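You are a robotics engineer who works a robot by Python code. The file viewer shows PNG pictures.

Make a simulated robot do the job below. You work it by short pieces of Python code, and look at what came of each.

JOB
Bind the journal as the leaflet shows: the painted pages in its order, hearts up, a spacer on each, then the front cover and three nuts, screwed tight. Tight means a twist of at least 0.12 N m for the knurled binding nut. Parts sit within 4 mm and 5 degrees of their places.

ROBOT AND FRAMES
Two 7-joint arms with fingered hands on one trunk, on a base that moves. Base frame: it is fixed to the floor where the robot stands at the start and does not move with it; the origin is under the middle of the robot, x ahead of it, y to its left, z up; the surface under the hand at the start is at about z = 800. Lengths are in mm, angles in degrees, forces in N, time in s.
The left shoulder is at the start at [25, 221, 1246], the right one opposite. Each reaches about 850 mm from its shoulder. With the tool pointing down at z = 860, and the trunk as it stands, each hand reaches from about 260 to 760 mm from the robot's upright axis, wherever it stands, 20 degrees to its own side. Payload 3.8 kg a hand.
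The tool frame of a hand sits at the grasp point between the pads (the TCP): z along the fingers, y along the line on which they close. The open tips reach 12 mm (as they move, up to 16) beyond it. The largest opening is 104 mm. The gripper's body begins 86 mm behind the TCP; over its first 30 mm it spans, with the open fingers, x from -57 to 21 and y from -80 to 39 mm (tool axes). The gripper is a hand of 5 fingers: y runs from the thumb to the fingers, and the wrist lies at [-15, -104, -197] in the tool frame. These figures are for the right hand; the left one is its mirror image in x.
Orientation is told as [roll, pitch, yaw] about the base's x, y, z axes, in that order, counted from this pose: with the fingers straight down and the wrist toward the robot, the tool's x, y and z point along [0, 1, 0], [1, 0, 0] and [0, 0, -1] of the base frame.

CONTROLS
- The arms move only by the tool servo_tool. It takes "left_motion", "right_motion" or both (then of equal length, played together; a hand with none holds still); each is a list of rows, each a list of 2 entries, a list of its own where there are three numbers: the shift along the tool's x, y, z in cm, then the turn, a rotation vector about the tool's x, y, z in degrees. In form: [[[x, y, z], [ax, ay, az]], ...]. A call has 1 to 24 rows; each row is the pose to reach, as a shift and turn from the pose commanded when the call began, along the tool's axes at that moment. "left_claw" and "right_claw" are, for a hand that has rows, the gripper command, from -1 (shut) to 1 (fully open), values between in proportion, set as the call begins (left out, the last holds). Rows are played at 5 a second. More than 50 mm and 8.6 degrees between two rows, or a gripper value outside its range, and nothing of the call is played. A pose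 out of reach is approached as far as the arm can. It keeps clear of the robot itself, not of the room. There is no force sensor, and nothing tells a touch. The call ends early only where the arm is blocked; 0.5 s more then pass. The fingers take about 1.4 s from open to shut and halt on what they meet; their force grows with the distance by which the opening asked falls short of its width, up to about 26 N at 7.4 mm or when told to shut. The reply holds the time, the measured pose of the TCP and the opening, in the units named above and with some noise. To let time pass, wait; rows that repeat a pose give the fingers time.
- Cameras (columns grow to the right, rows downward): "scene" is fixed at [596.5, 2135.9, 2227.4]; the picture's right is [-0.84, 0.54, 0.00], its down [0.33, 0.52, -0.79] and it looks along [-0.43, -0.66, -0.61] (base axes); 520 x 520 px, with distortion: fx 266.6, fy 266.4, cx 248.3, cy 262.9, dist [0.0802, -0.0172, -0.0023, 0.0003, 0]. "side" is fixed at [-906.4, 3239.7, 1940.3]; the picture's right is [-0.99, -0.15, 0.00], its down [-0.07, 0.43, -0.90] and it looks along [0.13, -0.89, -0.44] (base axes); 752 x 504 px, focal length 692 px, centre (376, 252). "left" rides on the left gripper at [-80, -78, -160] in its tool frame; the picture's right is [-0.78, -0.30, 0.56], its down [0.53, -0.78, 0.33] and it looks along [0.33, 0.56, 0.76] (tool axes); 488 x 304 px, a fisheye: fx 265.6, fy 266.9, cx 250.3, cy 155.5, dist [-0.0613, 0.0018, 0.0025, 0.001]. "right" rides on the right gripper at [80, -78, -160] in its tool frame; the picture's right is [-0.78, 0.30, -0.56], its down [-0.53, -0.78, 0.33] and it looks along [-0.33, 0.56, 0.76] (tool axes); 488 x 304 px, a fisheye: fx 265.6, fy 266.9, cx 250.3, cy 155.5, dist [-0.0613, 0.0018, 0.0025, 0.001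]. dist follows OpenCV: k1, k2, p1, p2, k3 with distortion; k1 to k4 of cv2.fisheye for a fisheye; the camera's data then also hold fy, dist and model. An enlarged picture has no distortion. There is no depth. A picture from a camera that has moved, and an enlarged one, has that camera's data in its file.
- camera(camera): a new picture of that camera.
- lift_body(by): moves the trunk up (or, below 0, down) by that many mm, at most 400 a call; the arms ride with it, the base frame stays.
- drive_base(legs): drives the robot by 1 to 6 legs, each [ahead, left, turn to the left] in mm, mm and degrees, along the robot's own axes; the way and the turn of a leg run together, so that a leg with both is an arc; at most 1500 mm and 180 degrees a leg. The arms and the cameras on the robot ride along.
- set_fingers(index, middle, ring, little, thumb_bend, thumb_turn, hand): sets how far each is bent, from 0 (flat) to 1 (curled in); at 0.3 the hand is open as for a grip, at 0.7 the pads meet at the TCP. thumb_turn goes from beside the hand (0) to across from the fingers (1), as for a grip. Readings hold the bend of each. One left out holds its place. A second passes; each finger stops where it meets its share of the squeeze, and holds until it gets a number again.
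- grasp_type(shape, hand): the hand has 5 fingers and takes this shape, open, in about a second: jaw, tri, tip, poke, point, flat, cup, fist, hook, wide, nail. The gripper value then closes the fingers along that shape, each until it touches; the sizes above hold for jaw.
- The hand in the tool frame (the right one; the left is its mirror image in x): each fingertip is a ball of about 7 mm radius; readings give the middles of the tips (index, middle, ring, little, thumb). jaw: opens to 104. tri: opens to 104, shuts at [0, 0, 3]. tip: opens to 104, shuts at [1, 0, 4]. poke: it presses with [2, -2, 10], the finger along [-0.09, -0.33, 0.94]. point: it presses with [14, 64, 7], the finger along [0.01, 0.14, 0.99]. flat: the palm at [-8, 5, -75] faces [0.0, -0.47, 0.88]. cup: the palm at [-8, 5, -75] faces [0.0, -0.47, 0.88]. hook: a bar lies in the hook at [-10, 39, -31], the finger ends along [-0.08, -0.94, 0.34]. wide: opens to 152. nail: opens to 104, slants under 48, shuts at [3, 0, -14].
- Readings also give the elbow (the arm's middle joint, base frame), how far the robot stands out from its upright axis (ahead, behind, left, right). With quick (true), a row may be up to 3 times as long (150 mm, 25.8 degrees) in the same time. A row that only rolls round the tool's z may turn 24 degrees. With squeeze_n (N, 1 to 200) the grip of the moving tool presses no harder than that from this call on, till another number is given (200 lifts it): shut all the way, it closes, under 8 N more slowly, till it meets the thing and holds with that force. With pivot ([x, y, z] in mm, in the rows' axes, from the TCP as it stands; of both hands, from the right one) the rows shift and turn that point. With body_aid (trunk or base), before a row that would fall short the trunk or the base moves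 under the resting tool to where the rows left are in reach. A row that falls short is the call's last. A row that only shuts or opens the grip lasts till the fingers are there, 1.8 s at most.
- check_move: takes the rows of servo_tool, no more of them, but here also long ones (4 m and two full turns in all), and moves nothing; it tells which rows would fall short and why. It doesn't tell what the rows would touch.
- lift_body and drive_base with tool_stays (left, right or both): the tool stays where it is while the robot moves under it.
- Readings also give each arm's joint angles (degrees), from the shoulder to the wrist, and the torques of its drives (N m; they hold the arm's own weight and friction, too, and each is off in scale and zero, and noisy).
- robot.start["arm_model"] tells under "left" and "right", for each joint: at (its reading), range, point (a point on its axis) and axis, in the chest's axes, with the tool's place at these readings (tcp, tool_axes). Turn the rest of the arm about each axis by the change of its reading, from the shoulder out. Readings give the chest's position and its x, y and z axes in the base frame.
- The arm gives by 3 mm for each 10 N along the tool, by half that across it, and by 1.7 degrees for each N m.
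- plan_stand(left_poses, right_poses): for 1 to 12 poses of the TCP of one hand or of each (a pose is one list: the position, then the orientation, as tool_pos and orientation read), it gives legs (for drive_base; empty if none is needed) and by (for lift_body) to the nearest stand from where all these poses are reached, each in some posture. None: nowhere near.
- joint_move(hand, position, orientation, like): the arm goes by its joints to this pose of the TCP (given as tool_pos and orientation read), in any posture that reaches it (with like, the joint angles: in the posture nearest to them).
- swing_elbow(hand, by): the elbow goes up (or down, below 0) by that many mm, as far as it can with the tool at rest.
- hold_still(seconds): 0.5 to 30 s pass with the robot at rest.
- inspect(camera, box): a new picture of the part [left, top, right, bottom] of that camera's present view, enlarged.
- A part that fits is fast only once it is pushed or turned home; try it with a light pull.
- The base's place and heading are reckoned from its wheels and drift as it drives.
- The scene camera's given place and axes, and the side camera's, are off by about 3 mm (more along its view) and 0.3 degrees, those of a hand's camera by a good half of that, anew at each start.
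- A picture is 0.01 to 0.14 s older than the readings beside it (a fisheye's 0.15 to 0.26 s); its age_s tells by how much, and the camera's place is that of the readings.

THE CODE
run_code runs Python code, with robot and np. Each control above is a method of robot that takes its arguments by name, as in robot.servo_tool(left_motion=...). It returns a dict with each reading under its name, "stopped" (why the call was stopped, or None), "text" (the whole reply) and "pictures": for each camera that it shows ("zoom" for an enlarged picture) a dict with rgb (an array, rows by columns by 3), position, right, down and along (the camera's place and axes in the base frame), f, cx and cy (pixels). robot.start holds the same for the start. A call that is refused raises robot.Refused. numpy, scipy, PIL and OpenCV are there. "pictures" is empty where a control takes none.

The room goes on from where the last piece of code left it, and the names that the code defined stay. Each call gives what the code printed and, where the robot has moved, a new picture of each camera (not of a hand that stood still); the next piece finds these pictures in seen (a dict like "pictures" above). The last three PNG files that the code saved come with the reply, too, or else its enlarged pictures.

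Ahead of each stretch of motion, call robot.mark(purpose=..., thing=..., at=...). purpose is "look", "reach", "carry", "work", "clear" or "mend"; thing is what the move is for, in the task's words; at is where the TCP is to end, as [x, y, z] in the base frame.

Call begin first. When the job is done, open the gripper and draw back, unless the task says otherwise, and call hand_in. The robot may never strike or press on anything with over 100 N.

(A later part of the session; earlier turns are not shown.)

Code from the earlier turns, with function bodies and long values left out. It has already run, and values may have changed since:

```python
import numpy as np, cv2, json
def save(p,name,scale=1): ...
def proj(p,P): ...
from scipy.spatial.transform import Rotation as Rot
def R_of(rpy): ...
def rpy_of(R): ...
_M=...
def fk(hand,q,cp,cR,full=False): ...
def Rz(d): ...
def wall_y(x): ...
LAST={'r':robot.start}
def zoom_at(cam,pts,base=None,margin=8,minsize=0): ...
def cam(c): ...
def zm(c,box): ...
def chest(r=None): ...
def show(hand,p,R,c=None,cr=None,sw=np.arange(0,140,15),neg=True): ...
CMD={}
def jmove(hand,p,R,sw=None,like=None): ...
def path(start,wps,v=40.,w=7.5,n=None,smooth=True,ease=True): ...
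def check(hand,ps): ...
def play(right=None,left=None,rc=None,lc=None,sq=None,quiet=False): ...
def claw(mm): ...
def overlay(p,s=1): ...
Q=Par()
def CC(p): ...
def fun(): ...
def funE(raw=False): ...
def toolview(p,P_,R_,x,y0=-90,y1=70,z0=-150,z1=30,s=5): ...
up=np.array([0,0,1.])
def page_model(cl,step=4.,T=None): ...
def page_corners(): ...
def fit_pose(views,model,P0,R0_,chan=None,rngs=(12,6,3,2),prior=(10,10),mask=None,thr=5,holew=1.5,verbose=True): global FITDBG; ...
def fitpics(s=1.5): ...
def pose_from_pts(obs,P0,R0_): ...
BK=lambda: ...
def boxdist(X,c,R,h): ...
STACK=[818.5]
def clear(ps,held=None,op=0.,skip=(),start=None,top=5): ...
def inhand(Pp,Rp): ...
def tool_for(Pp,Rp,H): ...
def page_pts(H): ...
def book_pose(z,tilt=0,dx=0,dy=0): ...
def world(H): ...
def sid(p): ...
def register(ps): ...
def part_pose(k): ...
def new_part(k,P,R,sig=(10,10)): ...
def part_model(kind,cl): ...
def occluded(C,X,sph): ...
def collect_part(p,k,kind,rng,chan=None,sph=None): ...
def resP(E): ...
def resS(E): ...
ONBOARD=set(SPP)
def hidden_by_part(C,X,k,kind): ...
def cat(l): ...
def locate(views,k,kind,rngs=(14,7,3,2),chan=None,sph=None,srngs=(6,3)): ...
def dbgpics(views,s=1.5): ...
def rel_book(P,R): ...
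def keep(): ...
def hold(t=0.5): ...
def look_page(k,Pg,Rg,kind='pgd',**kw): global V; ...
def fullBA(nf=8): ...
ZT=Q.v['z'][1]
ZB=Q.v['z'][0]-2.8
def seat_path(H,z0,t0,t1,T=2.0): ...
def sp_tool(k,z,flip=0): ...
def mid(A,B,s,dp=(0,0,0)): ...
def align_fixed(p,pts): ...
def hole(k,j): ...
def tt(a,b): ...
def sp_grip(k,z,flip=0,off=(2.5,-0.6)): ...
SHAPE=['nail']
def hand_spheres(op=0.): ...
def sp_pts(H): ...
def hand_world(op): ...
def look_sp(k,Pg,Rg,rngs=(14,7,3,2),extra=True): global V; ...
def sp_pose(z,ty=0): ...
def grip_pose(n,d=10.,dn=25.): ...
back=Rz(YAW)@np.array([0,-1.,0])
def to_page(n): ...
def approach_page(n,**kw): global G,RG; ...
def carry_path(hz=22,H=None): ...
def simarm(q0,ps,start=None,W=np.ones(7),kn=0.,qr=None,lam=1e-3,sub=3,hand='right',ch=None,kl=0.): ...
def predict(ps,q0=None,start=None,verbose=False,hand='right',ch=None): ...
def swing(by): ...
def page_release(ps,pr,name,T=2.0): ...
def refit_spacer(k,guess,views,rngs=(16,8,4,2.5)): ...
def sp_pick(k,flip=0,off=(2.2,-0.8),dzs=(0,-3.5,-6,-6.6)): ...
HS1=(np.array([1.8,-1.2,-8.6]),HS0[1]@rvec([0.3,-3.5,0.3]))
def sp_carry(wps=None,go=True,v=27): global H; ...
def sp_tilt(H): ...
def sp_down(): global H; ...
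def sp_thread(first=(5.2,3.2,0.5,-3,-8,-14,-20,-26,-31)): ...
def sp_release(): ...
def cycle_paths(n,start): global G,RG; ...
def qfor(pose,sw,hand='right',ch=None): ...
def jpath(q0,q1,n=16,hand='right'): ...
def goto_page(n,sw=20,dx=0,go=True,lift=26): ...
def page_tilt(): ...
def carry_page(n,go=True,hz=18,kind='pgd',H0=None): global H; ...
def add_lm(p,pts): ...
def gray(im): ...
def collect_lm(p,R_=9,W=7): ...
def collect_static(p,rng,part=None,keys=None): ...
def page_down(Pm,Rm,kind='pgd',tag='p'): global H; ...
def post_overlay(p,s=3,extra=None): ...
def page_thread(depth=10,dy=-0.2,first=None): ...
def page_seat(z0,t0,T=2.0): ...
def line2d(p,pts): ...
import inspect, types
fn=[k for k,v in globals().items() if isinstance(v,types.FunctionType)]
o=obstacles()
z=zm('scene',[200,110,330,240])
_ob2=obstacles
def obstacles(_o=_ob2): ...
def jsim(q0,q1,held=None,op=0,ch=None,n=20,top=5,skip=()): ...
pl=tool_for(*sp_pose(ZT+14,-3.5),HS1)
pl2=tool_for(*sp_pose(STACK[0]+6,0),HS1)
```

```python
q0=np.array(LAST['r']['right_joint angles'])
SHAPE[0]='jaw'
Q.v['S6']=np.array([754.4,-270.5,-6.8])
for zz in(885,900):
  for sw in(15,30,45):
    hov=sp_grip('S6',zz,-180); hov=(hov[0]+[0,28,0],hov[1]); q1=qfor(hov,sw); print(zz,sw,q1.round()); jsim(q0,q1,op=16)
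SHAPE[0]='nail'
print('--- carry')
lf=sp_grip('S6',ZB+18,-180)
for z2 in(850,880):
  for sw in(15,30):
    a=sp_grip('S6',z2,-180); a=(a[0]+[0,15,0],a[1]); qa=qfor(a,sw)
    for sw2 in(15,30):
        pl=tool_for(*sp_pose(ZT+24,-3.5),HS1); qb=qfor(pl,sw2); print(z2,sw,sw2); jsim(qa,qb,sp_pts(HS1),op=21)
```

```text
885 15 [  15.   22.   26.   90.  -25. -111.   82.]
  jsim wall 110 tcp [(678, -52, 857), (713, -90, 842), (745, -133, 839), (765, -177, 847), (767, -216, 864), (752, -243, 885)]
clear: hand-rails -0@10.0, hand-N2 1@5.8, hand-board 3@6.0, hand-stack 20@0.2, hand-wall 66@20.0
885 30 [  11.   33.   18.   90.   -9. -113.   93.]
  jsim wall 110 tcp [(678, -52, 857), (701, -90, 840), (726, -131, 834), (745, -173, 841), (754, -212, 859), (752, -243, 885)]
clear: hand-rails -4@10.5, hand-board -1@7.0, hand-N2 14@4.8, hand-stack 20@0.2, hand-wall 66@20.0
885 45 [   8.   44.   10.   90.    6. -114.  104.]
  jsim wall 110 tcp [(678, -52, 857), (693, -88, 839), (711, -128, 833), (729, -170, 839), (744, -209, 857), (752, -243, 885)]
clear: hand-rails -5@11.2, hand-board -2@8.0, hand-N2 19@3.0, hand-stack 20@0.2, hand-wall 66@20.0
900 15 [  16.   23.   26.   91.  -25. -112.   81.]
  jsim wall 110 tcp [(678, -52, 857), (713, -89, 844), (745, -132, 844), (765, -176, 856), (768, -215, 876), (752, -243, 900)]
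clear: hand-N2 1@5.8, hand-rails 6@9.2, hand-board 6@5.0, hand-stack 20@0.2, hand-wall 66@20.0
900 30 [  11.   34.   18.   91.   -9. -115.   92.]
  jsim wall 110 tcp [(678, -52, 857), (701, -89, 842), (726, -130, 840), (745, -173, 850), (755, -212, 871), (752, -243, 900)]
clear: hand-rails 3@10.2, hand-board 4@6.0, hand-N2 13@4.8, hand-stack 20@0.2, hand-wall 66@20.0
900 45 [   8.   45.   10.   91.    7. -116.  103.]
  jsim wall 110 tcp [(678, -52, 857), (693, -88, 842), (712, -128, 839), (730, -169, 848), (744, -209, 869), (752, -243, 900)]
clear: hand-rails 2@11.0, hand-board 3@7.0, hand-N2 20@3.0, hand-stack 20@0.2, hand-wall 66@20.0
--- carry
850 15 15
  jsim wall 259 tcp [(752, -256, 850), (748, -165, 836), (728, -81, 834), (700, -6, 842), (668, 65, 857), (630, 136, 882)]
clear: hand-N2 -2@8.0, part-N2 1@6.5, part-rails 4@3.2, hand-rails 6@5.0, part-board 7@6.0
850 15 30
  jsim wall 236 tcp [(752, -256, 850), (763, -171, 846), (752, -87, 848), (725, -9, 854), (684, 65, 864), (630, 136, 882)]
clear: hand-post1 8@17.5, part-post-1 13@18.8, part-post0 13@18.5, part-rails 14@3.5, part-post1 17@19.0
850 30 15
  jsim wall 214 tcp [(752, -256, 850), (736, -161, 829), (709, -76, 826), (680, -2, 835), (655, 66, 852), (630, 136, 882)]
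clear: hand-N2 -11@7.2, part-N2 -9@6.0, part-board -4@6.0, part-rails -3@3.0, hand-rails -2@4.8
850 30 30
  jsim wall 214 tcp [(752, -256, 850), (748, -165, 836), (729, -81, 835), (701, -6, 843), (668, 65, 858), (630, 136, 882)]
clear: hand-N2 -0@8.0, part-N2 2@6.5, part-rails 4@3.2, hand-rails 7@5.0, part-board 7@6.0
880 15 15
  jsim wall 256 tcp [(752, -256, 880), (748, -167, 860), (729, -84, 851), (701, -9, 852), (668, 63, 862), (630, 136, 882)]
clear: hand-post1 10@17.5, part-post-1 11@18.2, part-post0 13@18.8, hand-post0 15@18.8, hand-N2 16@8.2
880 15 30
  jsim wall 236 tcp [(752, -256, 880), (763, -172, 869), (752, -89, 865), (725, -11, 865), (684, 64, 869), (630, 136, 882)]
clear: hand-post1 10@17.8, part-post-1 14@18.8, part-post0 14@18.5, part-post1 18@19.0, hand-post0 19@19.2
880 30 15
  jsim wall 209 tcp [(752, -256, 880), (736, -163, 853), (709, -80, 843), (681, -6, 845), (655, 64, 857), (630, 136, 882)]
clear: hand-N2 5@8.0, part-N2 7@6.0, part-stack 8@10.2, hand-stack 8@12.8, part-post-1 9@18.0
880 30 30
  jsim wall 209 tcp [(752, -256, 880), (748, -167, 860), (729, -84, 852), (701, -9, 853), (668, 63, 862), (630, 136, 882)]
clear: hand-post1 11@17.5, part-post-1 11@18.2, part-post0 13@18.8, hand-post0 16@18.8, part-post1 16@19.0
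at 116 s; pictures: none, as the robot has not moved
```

```python
def rotpath(A,B,yaws,pts):
    # waypoints with given yaw (tool vertical)
    return [(np.array(p,float),R_of([0,0,y])) for p,y in zip(pts,yaws)]
SHAPE[0]='nail'
tg=tool_for(*sp_pose(ZT+14,-3.5),HS1)
g=sp_grip('S6',ZB-6.6,-180); lf=sp_grip('S6',ZB+17.4,-180)
for sw in(15,30,45,60):
    qa=qfor(lf,sw)
    for name,wps in(('even',[((740,-235,868),-75),((705,-100,890),-5),((660,50,892),60)]),('early',[((745,-245,866),-70),((720,-170,885),5),((670,0,892),75)]),('late',[((735,-200,868),-85),((690,-30,890),-25),((650,80,895),45)])):
        pr=path(lf,[(np.array(p,float),R_of([0,0,y])) for p,y in wps]+[tg],v=27,w=7.6)
        print(sw,name,len(pr),end=' '); o=predict(pr,qa,lf)
```

```text
15 even 27 predict: margin 14 (joint 6, row 1) wall 142 elbow z min 976 max step 7 end [  8  42 -14 112  68 -74 -44] [ 428 -205 1026]
15 early 30 predict: margin 15 (joint 6, row 1) wall 123 elbow z min 980 max step 7 end [  8  42 -14 112  67 -75 -44] [ 427 -204 1025]
15 late 28 predict: margin 8 (joint 6, row 4) wall 159 elbow z min 966 max step 8 end [  8  43 -15 112  68 -73 -43] [ 430 -208 1029]
30 even 27 predict: margin 11 (joint 6, row 1) wall 98 elbow z min 1003 max step 7 end [ 12  51 -23 112  73 -66 -41] [ 450 -227 1058]
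30 early 30 predict: margin 12 (joint 6, row 1) wall 85 elbow z min 1005 max step 7 end [ 12  51 -23 112  73 -66 -41] [ 450 -227 1059]
30 late 28 predict: margin 5 (joint 6, row 4) wall 120 elbow z min 993 max step 9 end [ 13  52 -24 112  74 -65 -40] [ 452 -229 1062]
45 even 27 predict: margin 11 (joint 6, row 1) wall 73 elbow z min 1032 max step 12 end [ 16  56 -29 112  77 -61 -39] [ 463 -237 1080]
45 early 30 predict: margin 2 (joint 1, row 30) wall 66 elbow z min 1033 max step 15 end [-64 123  31 112 127 -17 -53] [ 558 -196 1288]
45 late 28 predict: margin 5 (joint 6, row 4) wall 99 elbow z min 1027 max step 11 end [ 17  57 -31 112  77 -60 -39] [ 466 -239 1084]
60 even 27 predict: margin -5 (joint 1, row 27) wall 65 elbow z min 1069 max step 15 end [-71 118  40 112 115 -22 -45] [ 551 -212 1266]
60 early 30 predict: margin -3 (joint 1, row 30) wall 58 elbow z min 1069 max step 9 end [-69 120  37 112 117 -20 -47] [ 553 -208 1272]
60 late 28 predict: margin 7 (joint 6, row 3) wall 90 elbow z min 1066 max step 12 end [ 21  60 -36 112  80 -57 -38] [ 474 -243 1098]
at 116 s; pictures: none, as the robot has not moved
```

```python
SHAPE[0]='jaw'
A=CMD['right']; l=path(A,[(A[0]+[6,-14,40],A[1])],v=20)
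o=predict(l); clear(l,op=16)
hov=(np.array([750,-250,874.]),R_of([0,0,-93])); q1=qfor(hov,14); print(q1.round()); c=jsim(o['q'],q1,op=16)
SHAPE[0]='nail'
d=path(hov,[sp_grip('S6',ZB+22,-180)],v=15); o2=predict(d+[sp_grip('S6',ZB-6.6,-180)],q1,hov); SHAPE[0]='jaw'
if c>12 and o['w']>100 and o2['m']>5:
    robot.mark(purpose='reach',thing='spacer',at=[752,-272,808])
    play(right=l,quiet=True); jmove('right',*hov,like=q1)
    r=robot.grasp_type(shape='nail',hand='right'); LAST['r']=r; SHAPE[0]='nail'; print(r['right_fingertips'],r['right_opening'])
```

```text
predict: margin 28 (joint 6, row 3) wall 100 elbow z min 1092 max step 2 end [-13  60  15  94  87 -87  82] [ 402 -291 1102]
clear: hand-board 17@0.2, hand-stack 21@0.2, hand-N2 30@0.2, hand-rails 39@0.2, hand-N3 97@0.2
[  14.   21.   28.   91.  -25. -106.   79.]
  jsim wall 100 tcp [(684, -66, 897), (718, -107, 872), (747, -151, 859), (764, -193, 856), (764, -228, 861), (750, -250, 874)]
clear: hand-rails 13@10.0, hand-board 22@10.0, hand-N2 25@5.0, hand-stack 57@0.2, hand-wall 59@20.0
predict: margin 9 (joint 6, row 1) wall 261 elbow z min 986 max step 4 end [ 14  20  29  79 -25 -97  86] [ 423 -125  986]
t=120.3 stopped=None
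 right: pos [750.8, -249.5, 873.2] rpy [-0.2, 0.3, -92.9] open 16.4 q [14.4, 19.8, 28.7, 90.7, -26.6, -106.0, 77.4] el [422.7, -122.9, 985.5] wall 267
   err [ 0.8  0.5 -0.8] rot [0.31 0.18 0.1 ] tq [8.8, 8.61, -0.14, 7.27, -0.66, 0.22, 0.01]
 chest [175.1, 128.8, 1246.3]
[[1.0, 56.0, 3.4], [-9.2, -4.0, -46.5], [-25.1, -6.6, -51.4], [-35.2, -8.8, -56.2], [-0.3, -59.7, 2.5]] 96.9
at 121 s; pictures: scene, right, side
```

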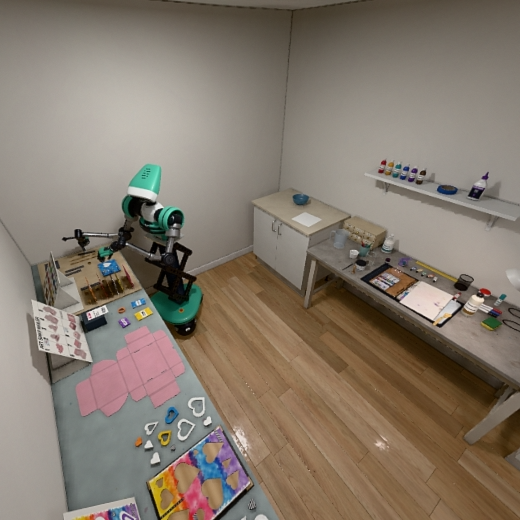

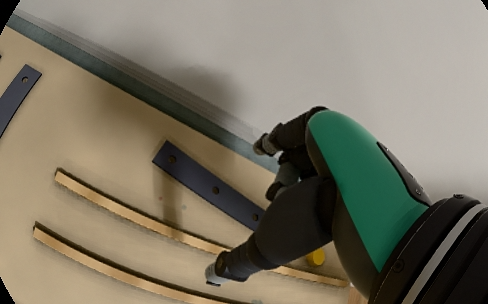

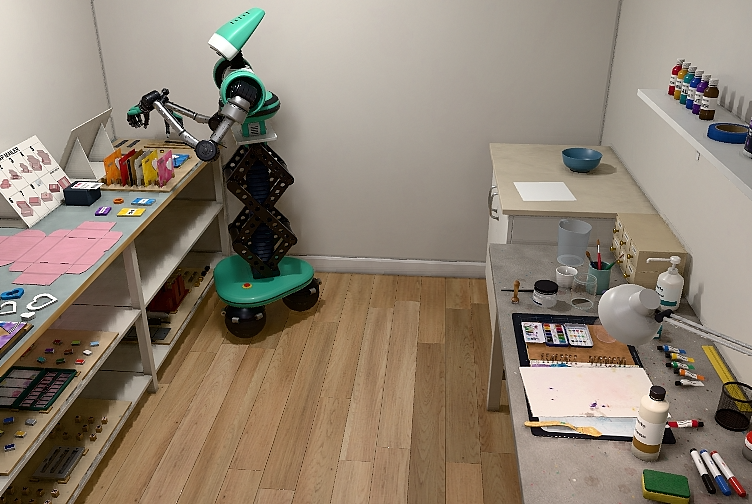

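```python
V=[zm('right',[140,120,290,270]),zm('right',[20,130,260,304])]
refit_spacer('S6',[754.4,-270.5,-6.8],V)
def tv(p,z,x0,x1,y0,y1,s=4,g=10):
    c=CC(p); W=int((y1-y0)*s); Hh=int((x1-x0)*s)
    yy,xx=np.meshgrid(y1-(np.arange(W)+.5)/s,x1-(np.arange(Hh)+.5)/s)
    X=np.stack([xx,yy,np.full_like(xx,z)],-1).reshape(-1,3); uv=np.asarray(proj(c,X)).reshape(Hh,W,2).astype(np.float32)
    im=cv2.remap(p['rgb'],uv[...,0],uv[...,1],cv2.INTER_CUBIC)
    for x in np.arange(np.ceil(x0/g)*g,x1,g):
        for y in np.arange(np.ceil(y0/g)*g,y1,g):
            col=(255,0,0) if (x%50==0 and y%50==0) else (0,255,255)
            cv2.circle(im,(int((y1-y)*s),int((x1-x)*s)),2 if col[0] else 1,col,-1)
    return im
import cv2
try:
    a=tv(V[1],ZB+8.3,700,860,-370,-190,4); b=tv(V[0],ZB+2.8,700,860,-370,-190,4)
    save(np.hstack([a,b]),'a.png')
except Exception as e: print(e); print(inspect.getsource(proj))
save(overlay(V[0]),'b.png',1.5)
```

```text
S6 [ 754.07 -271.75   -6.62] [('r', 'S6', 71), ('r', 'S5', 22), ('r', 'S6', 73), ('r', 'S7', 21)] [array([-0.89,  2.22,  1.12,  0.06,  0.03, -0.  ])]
at 121 s; pictures: a.png, b.png
```

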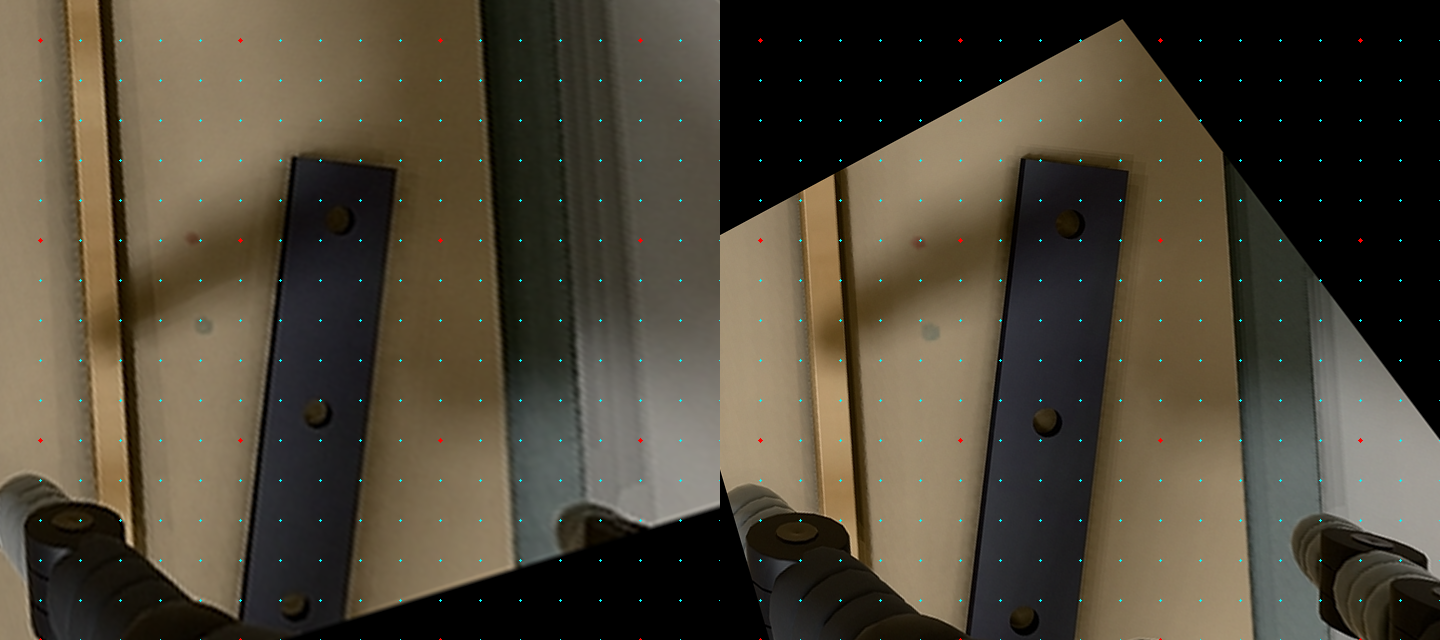

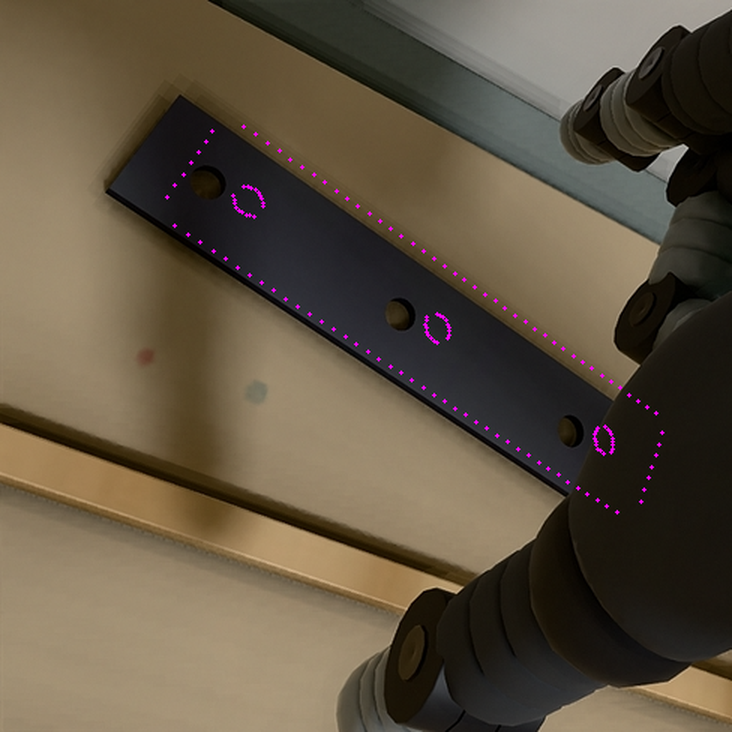

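```python
Q.v['S6'][1]=-272.5
d=path(CMD['right'],[sp_grip('S6',ZB+30,-180,(2.2,-0.8)),sp_grip('S6',ZB+3,-180,(2.2,-0.8))],v=12)
print(len(d)); clear(d[:3],op=97); clear(d[3:],op=40,start=d[2]); predict(d)
r=play(right=d,rc=claw(30)); r=hold(); print(r['right_fingertips'],r['right_opening'])
V=[zm('right',[140,110,320,290]),zm('right',[20,130,260,304])]
refit_spacer('S6',[754.1,-272,-6.7],V)
save(V[0],'a.png',1.8); z=zoom_at('left',[np.array([754,-250,830])],cam('left'),25); save(z,'b.png',1.3)
```

```text
7
clear: hand-wall 1@3.0, hand-rails 35@3.0, hand-board 44@3.0, hand-N2 81@0.2, hand-N3 100@3.0
clear: hand-rails 4@4.0, hand-board 9@4.0, hand-wall 19@1.0, hand-N3 82@4.0, hand-N2 103@4.0
predict: margin 10 (joint 6, row 1) wall 264 elbow z min 985 max step 2 end [ 15  20  30  80 -27 -98  84] [ 425 -122  985]
t=123.1 stopped=None
 right: pos [752.3, -272.5, 818.1] rpy [0.1, 0.1, -96.7] open 30.1 q [14.9, 19.4, 30.8, 79.9, -27.0, -97.6, 83.2] el [424.0, -119.2, 984.9] wall 270
   err [0.51 0.54 0.44] rot [ 0.09 -0.11 -0.08] tq [8.49, 8.59, 0.09, 8.2, -0.67, 0.06, -0.11]
 chest [175.2, 128.8, 1246.2]
[[2.0, 21.9, -14.2], [-9.8, -3.8, -46.6], [-24.3, -6.4, -55.4], [-36.4, -8.5, -61.3], [1.9, -23.2, -14.4]] 30.7
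S6 [ 754.17 -274.17   -6.63] [('r', 'S6', 44), ('r', 'S6', 39)] [array([ 0.  ,  0.  ,  0.32, -0.01,  0.  , -0.  ])]
at 124 s; pictures: scene, right, side, a.png, b.png
```

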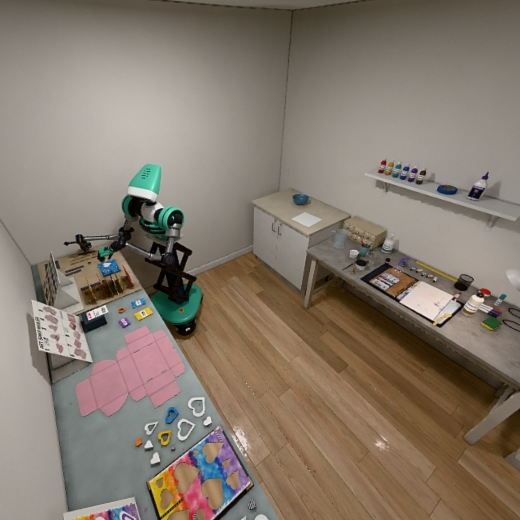

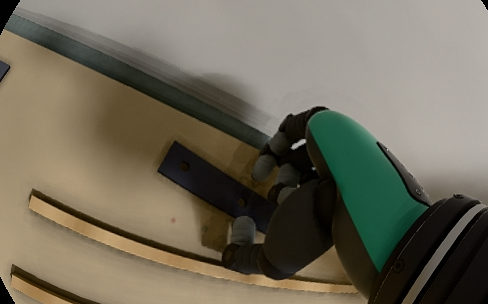

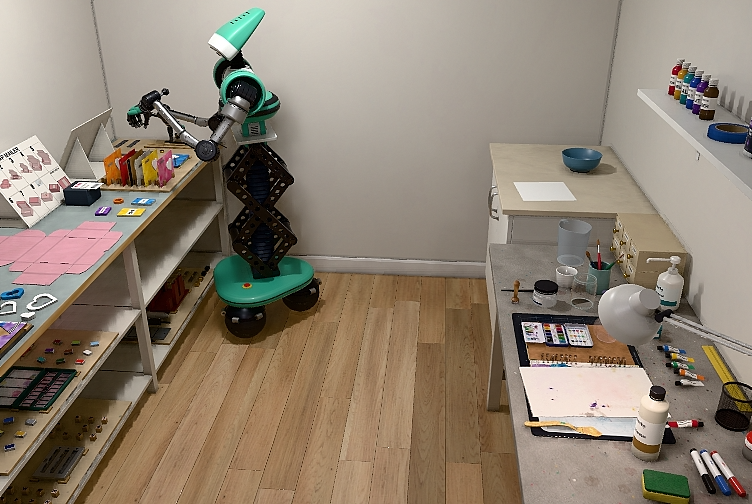

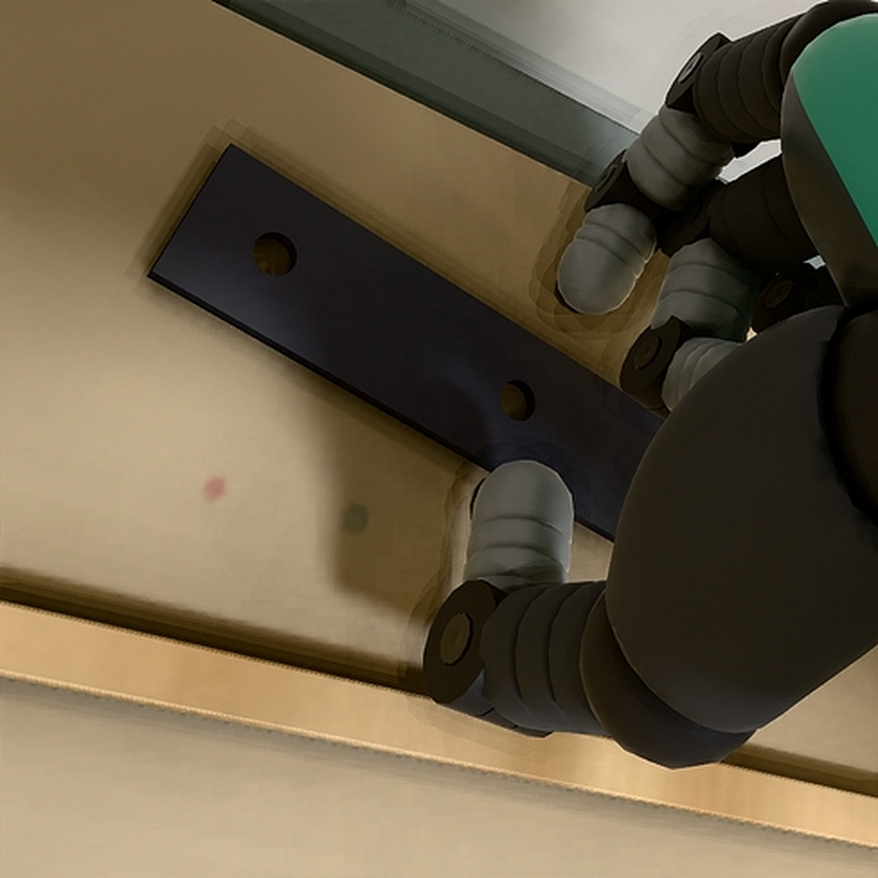

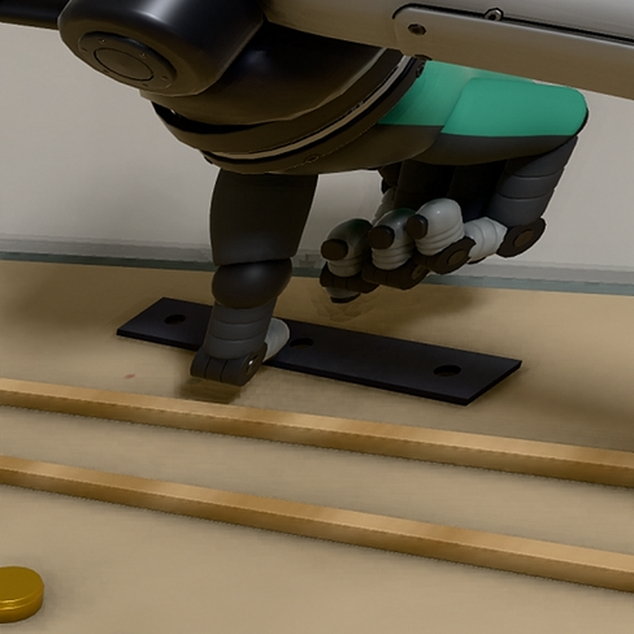

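```python
op=sp_pick('S6',-180,off=(2.2,-3.8),dzs=(-1,-4.5,-6.4,-6.8)); print(op, LAST['r']['right_joint torques'])
```

```text
t=124.5 stopped=None
 right: pos [752.1, -276.0, 808.5] rpy [0.2, 0.1, -96.7] open 30.8 q [14.7, 19.6, 31.1, 78.3, -26.8, -96.0, 83.7] el [425.0, -119.4, 985.0] wall 270
   err [0.56 1.69 0.64] rot [ 0.08 -0.21 -0.07] tq [8.29, 7.95, 0.26, 6.94, -0.55, 0.14, 0.02]
 chest [174.8, 129.1, 1246.3]
[[2.0, 21.9, -14.2], [-9.8, -3.8, -46.6], [-24.3, -6.4, -55.4], [-36.4, -8.5, -61.3], [1.9, -23.2, -14.4]] 30.8
[[3.2, 14.0, -14.4], [-9.8, -3.8, -46.6], [-24.3, -6.4, -55.4], [-36.4, -8.5, -61.3], [1.8, -12.9, -16.1]] 14.8
[[3.2, 14.0, -14.4], [-9.8, -3.8, -46.6], [-24.3, -6.4, -55.4], [-36.4, -8.5, -61.3], [1.9, -7.1, -15.5]] 7.8
7.8 [9.05, 9.7, 0.01, 7.9, -0.67, 0.09, -0.06]
at 127 s; pictures: scene, right, side, a.png
```

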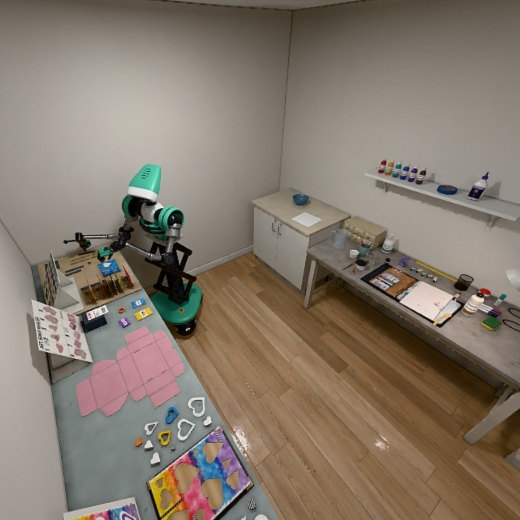

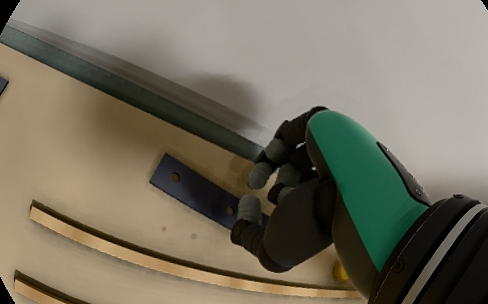

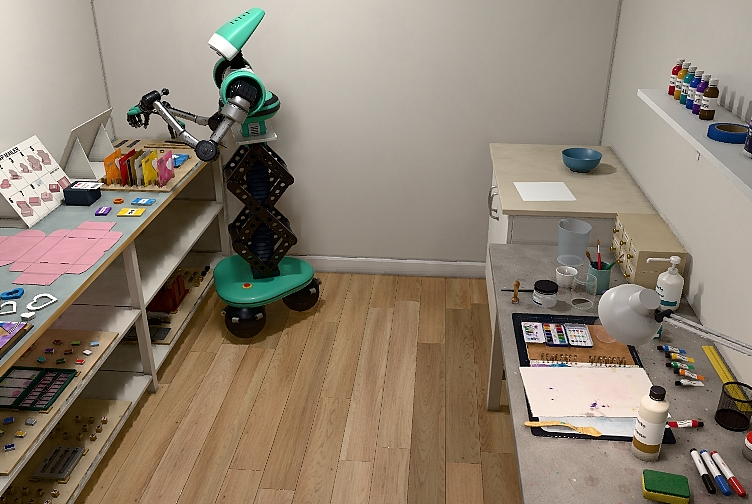

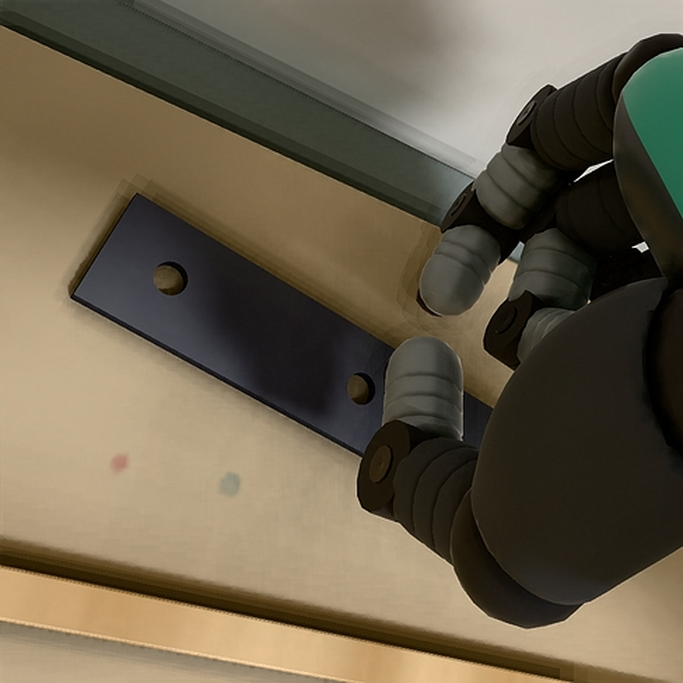

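```python
ONBOARD.add('S6')
V=[zm('right',[140,110,320,290]),zm('right',[20,130,260,304])]
refit_spacer('S6',[754.1,-275,-6.7],V)
print(Q.sd.get('S6'), LAST['r']['right_tool_pos'], CMD['right'][0])
a=tv(V[0],ZB+2.8,690,840,-330,-210,5); save(a,'a.png')
z=zoom_at('left',[np.array([754,-262,825])],cam('left'),22); save(z,'b.png',1.3)
```

```text
S6 [ 755.23 -275.29   -6.55] [('r', 'S6', 47), ('r', 'S6', 49)] [array([-0.  , -0.  ,  0.44, -0.01,  0.  , -0.  ])]
[1.12 1.14 0.22] [751.0, -278.8, 829.9] [ 751.54 -277.69  831.86]
at 127 s; pictures: a.png, b.png
```

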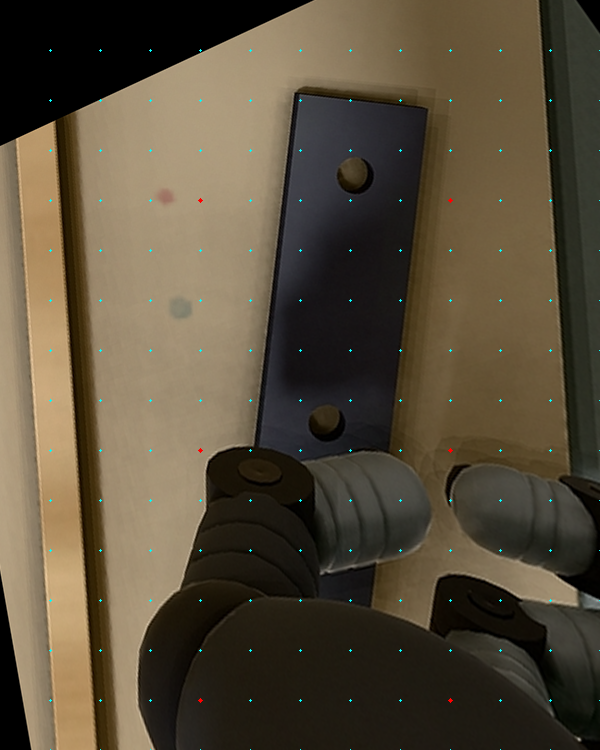

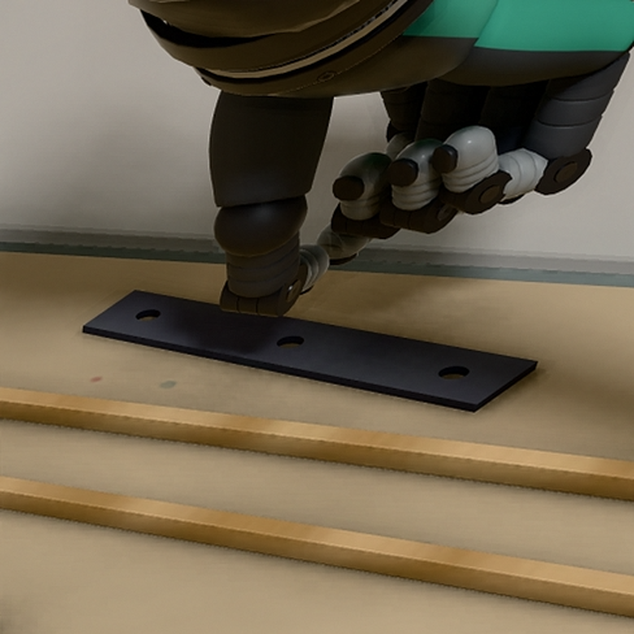

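```python
robot.mark(purpose='mend',thing='spacer',at=[752.5,-277,806])
off=(2.2,-2.6)
r=play(right=[sp_grip('S6',ZB+dz,-180,off) for dz in(13,8,3,-2,-5.5,-7.6,-8.8)],rc=claw(31)); print(r['right_fingertips'],r['right_opening'])
z=zm('right',[140,110,320,290]); save(z,'a.png',1.6)
z=zoom_at('left',[np.array([754,-262,820])],cam('left'),18); save(z,'b.png',1.5)
```

```text
t=129.2 stopped=None
 right: pos [751.9, -278.0, 805.9] rpy [0.2, 0.0, -96.7] open 31.0 q [15.0, 19.4, 31.2, 77.7, -27.3, -95.5, 83.8] el [426.7, -119.3, 987.5] wall 270
   err [-0.84 -0.37  0.04] rot [-0.02 -0.2  -0.15] tq [8.26, 7.29, -0.42, 6.81, -0.33, 0.13, -0.05]
 chest [173.8, 129.9, 1247.7]
[[2.3, 21.5, -14.3], [-9.8, -3.8, -46.6], [-24.3, -6.4, -55.4], [-36.4, -8.5, -61.3], [2.0, -23.8, -14.8]] 31.0
at 129 s; pictures: scene, right, side, a.png, b.png
```

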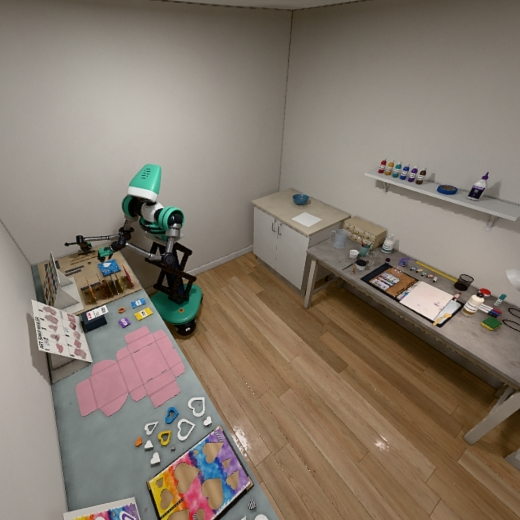

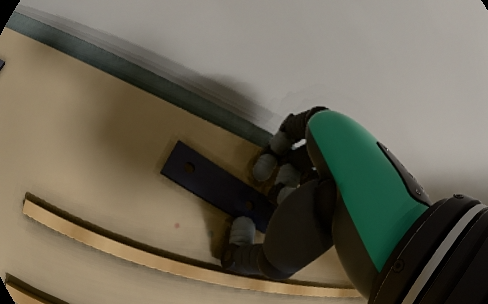

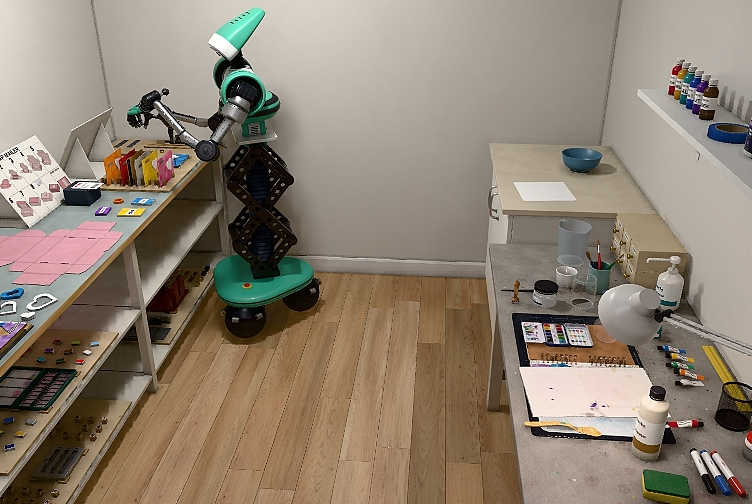

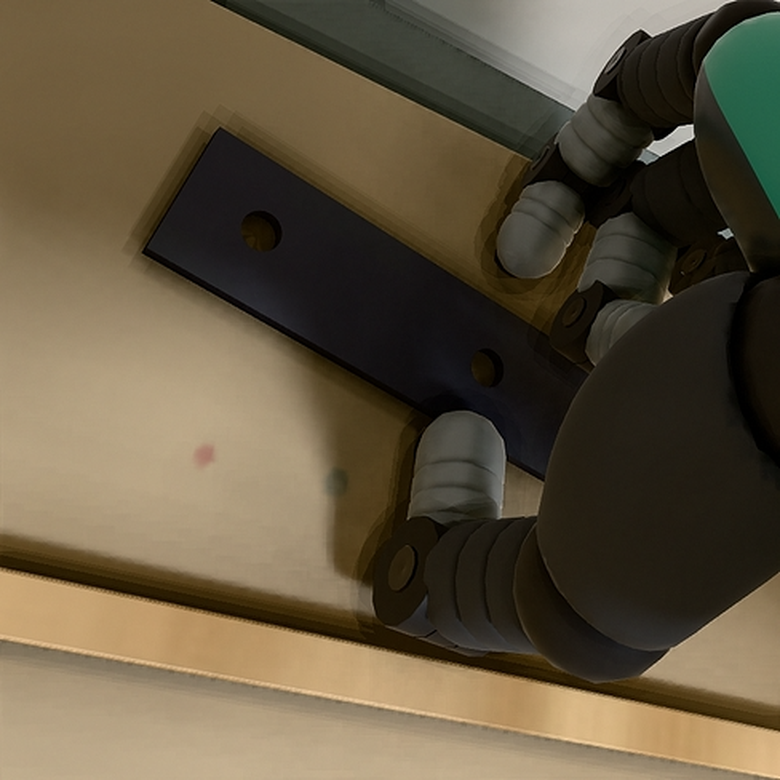

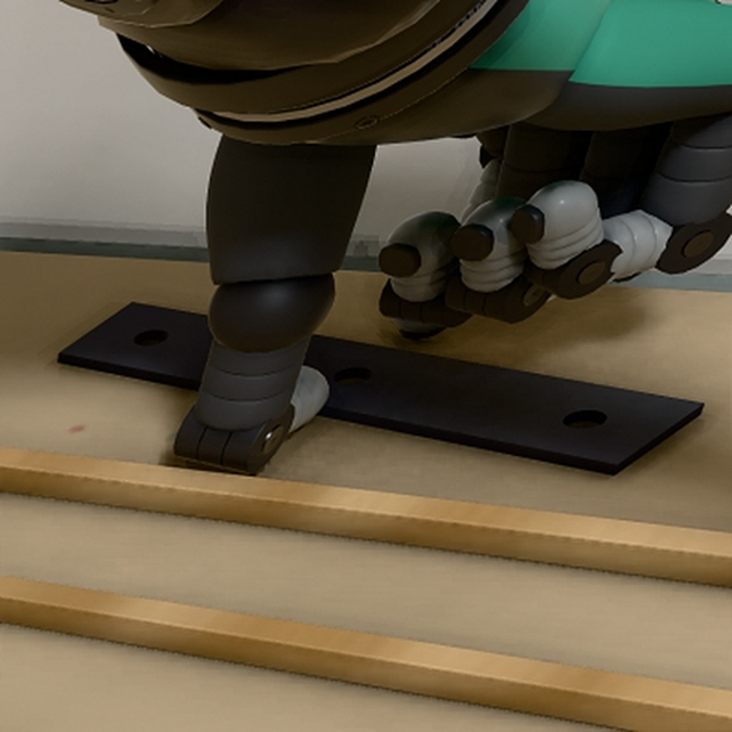

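```python
r=play(right=[sp_grip('S6',ZB-9.7,-180,off)],quiet=True); print(r['right_fingertips'],r['right_opening'],r['right_tool_pos'])
robot.mark(purpose='carry',thing='spacer',at=[630,135,float(STACK[0])])
r=play(right=[CMD['right']],rc=-1,sq=5,quiet=True); print(r['right_fingertips'],r['right_opening'])
if 17<r['right_opening']<27:
    r=play(right=[sp_grip('S6',ZB-9.7+dz,-180,off) for dz in(8,16,24)],quiet=True); print(r['right_fingertips'],r['right_opening'])
    ONBOARD.discard('S6')
z=zm('right',[140,110,320,270]); save(z,'a.png',1.4)
z=zoom_at('left',[np.array([754,-262,830])],cam('left'),20); save(z,'b.png',1.3)
```

```text
[[2.3, 21.5, -14.3], [-9.8, -3.8, -46.6], [-24.3, -6.4, -55.4], [-36.4, -8.5, -61.3], [2.0, -23.8, -14.8]] 31.3 [752.0, -277.9, 805.8]
[[2.4, 16.4, -12.8], [-9.8, -3.8, -46.6], [-24.3, -6.4, -55.4], [-36.4, -8.5, -61.3], [2.1, -20.0, -15.5]] 22.0
[[1.3, 17.8, -14.3], [-9.5, -3.8, -56.3], [-24.2, -6.4, -63.8], [-36.5, -5.8, -68.4], [2.2, -19.0, -14.6]] 21.6
at 132 s; pictures: scene, right, side, a.png, b.png
```

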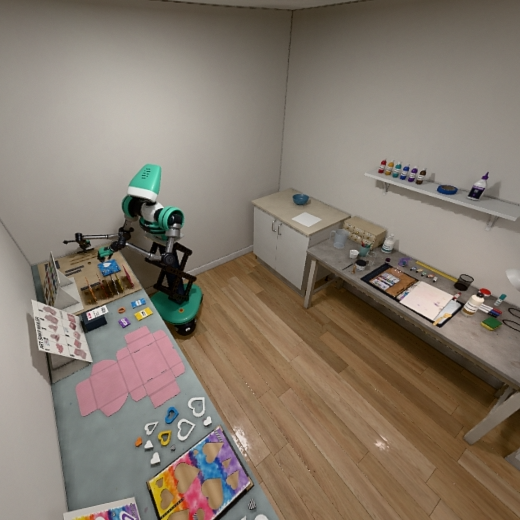

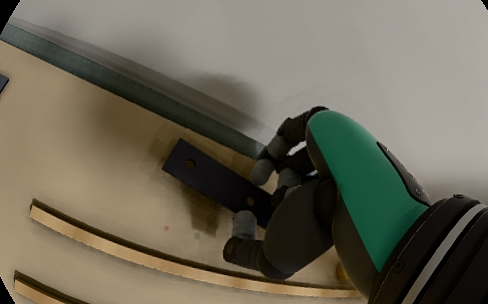

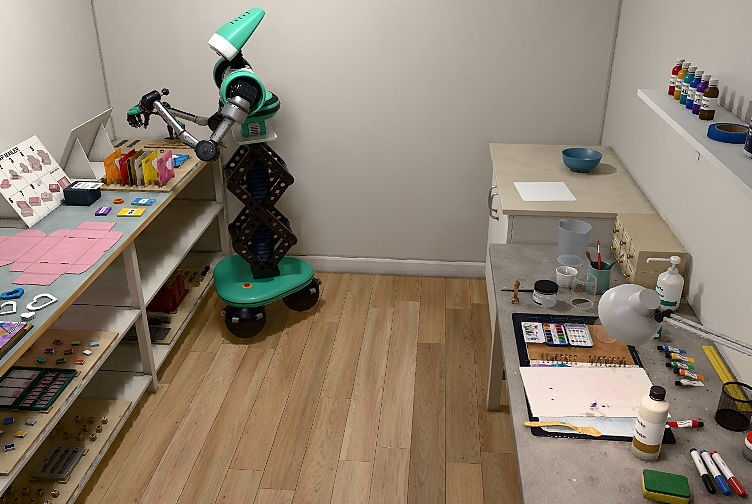

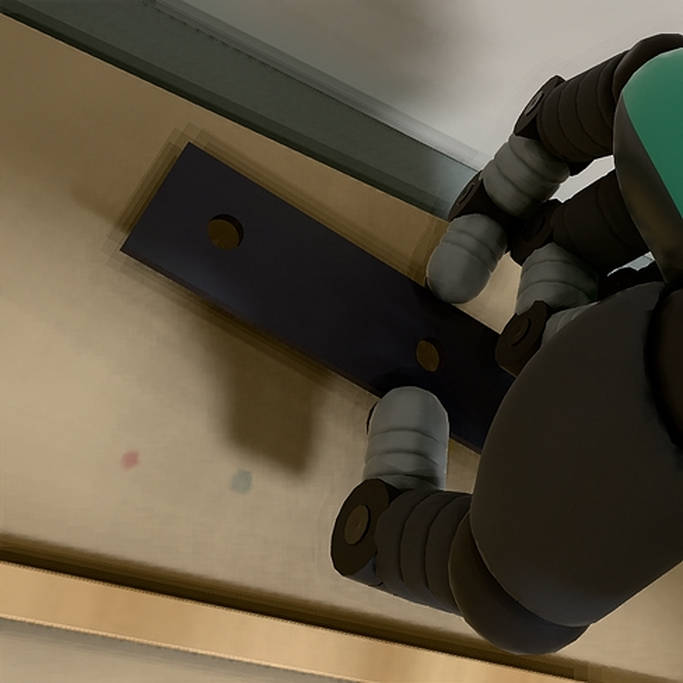

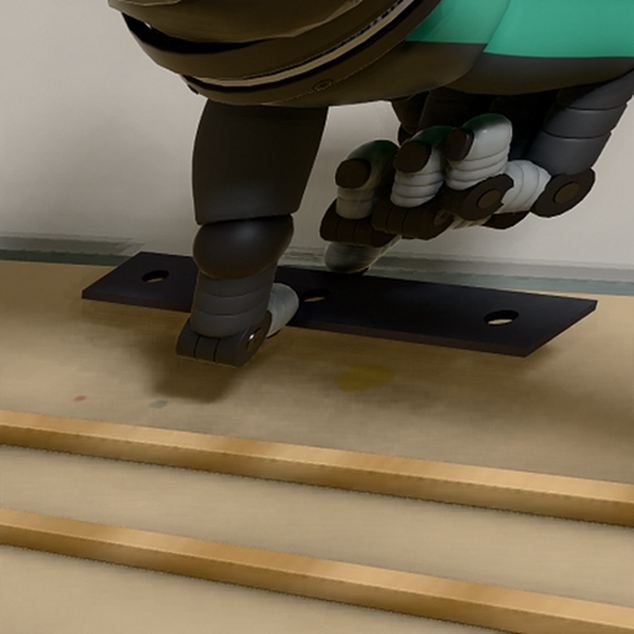

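```python
wps=[(np.array(p,float),R_of([0,0,y])) for p,y in [((742,-238,866),-75),((705,-100,890),-5),((660,50,893),60)]]
res=sp_carry(wps)
```

```text
clear: part-post-1 8@28.0, part-post0 11@28.0, part-post1 14@28.0, hand-post0 15@27.0, hand-rails 18@0.2, part-board 18@0.2
predict: margin 16 (joint 6, row 2) wall 158 elbow z min 970 max step 7 end [  7  38 -11 112  65 -77 -45] [ 419 -195 1015]
check 28 right hand would fall short: row 13 (row 13: joint 6, 7 at its end (1 is at the shoulder); short by 23.0 mm and 188.0 degrees; another posture of the arm reaches the last pose; with body_aid the robot looks for a place from which the rows are in reach)
at 132 s; pictures: scene, side
```

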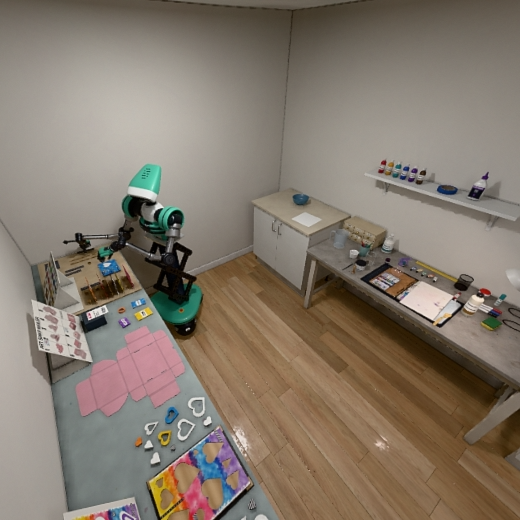

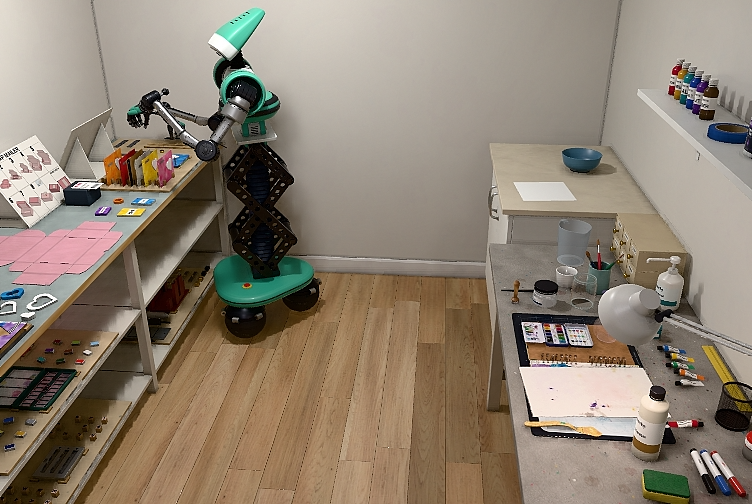

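```python
_check0=check
def check(hand,ps):
    R0_=CMD[hand][1]; acc=0; prev=R0_; keep_=[]
    for p in ps:
        if Rot.from_matrix(R0_.T@p[1]).magnitude()*57.3>170: break
        keep_.append(p)
    return _check0(hand,keep_)
res=sp_carry(wps)
```

```text
clear: part-post-1 8@28.0, part-post0 11@28.0, part-post1 14@28.0, hand-post0 15@27.0, hand-rails 18@0.2, part-board 18@0.2
predict: margin 16 (joint 6, row 2) wall 158 elbow z min 970 max step 7 end [  7  38 -11 112  65 -77 -45] [ 419 -195 1015]
check 24 every row is in reach
t=138.1 stopped=None
 right: pos [630.8, 136.8, 871.7] rpy [0.1, 0.2, 93.7] open 21.6 q [6.9, 39.5, -12.2, 111.8, 66.5, -76.4, -45.1] el [423.9, -200.2, 1016.6] wall 189
   err [ 1.18  0.98 -0.52] rot [0.08 0.11 0.34] tq [8.42, 4.86, 4.3, 6.62, 0.69, 0.55, -0.13]
 chest [174.2, 129.5, 1246.5]
[[2.8, 16.8, -14.5], [-8.9, -3.1, -57.3], [-24.8, -4.9, -64.2], [-36.5, -5.8, -68.4], [2.2, -19.0, -14.6]] 21.2
inliers [('l', 'top', 42, 55), ('l', 'sA', 42, 45), ('l', 'top', 89, 92), ('l', 'sA', 39, 40), ('r', 'top', 11, 16), ('r', 'sA', 88, 92), ('r', 'top', 43, 48), ('r', 'sA', 90, 91)] static 641
  ('L', 24) [ 0.32  0.31  0.15  0.    0.01 -0.05]
  ('R', 24) [ 2.44 -1.04  1.35 -0.   -0.09  0.01]
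  top [ 0.24 -0.24  0.63  0.    0.07  0.25]
  sd [0.14 0.19 0.41 0.64 0.36 0.2 ]
holes - post tops [[3.46, 1.48, 7.92], [2.89, 0.53, 15.35], [2.33, -0.42, 22.79]] rot [-0.78 -8.58 -1.15]
in hand [-1.09 -0.66 -9.96] [-0.47 -8.58 -0.87]
at 139 s; pictures: scene, right, side, a.png
```

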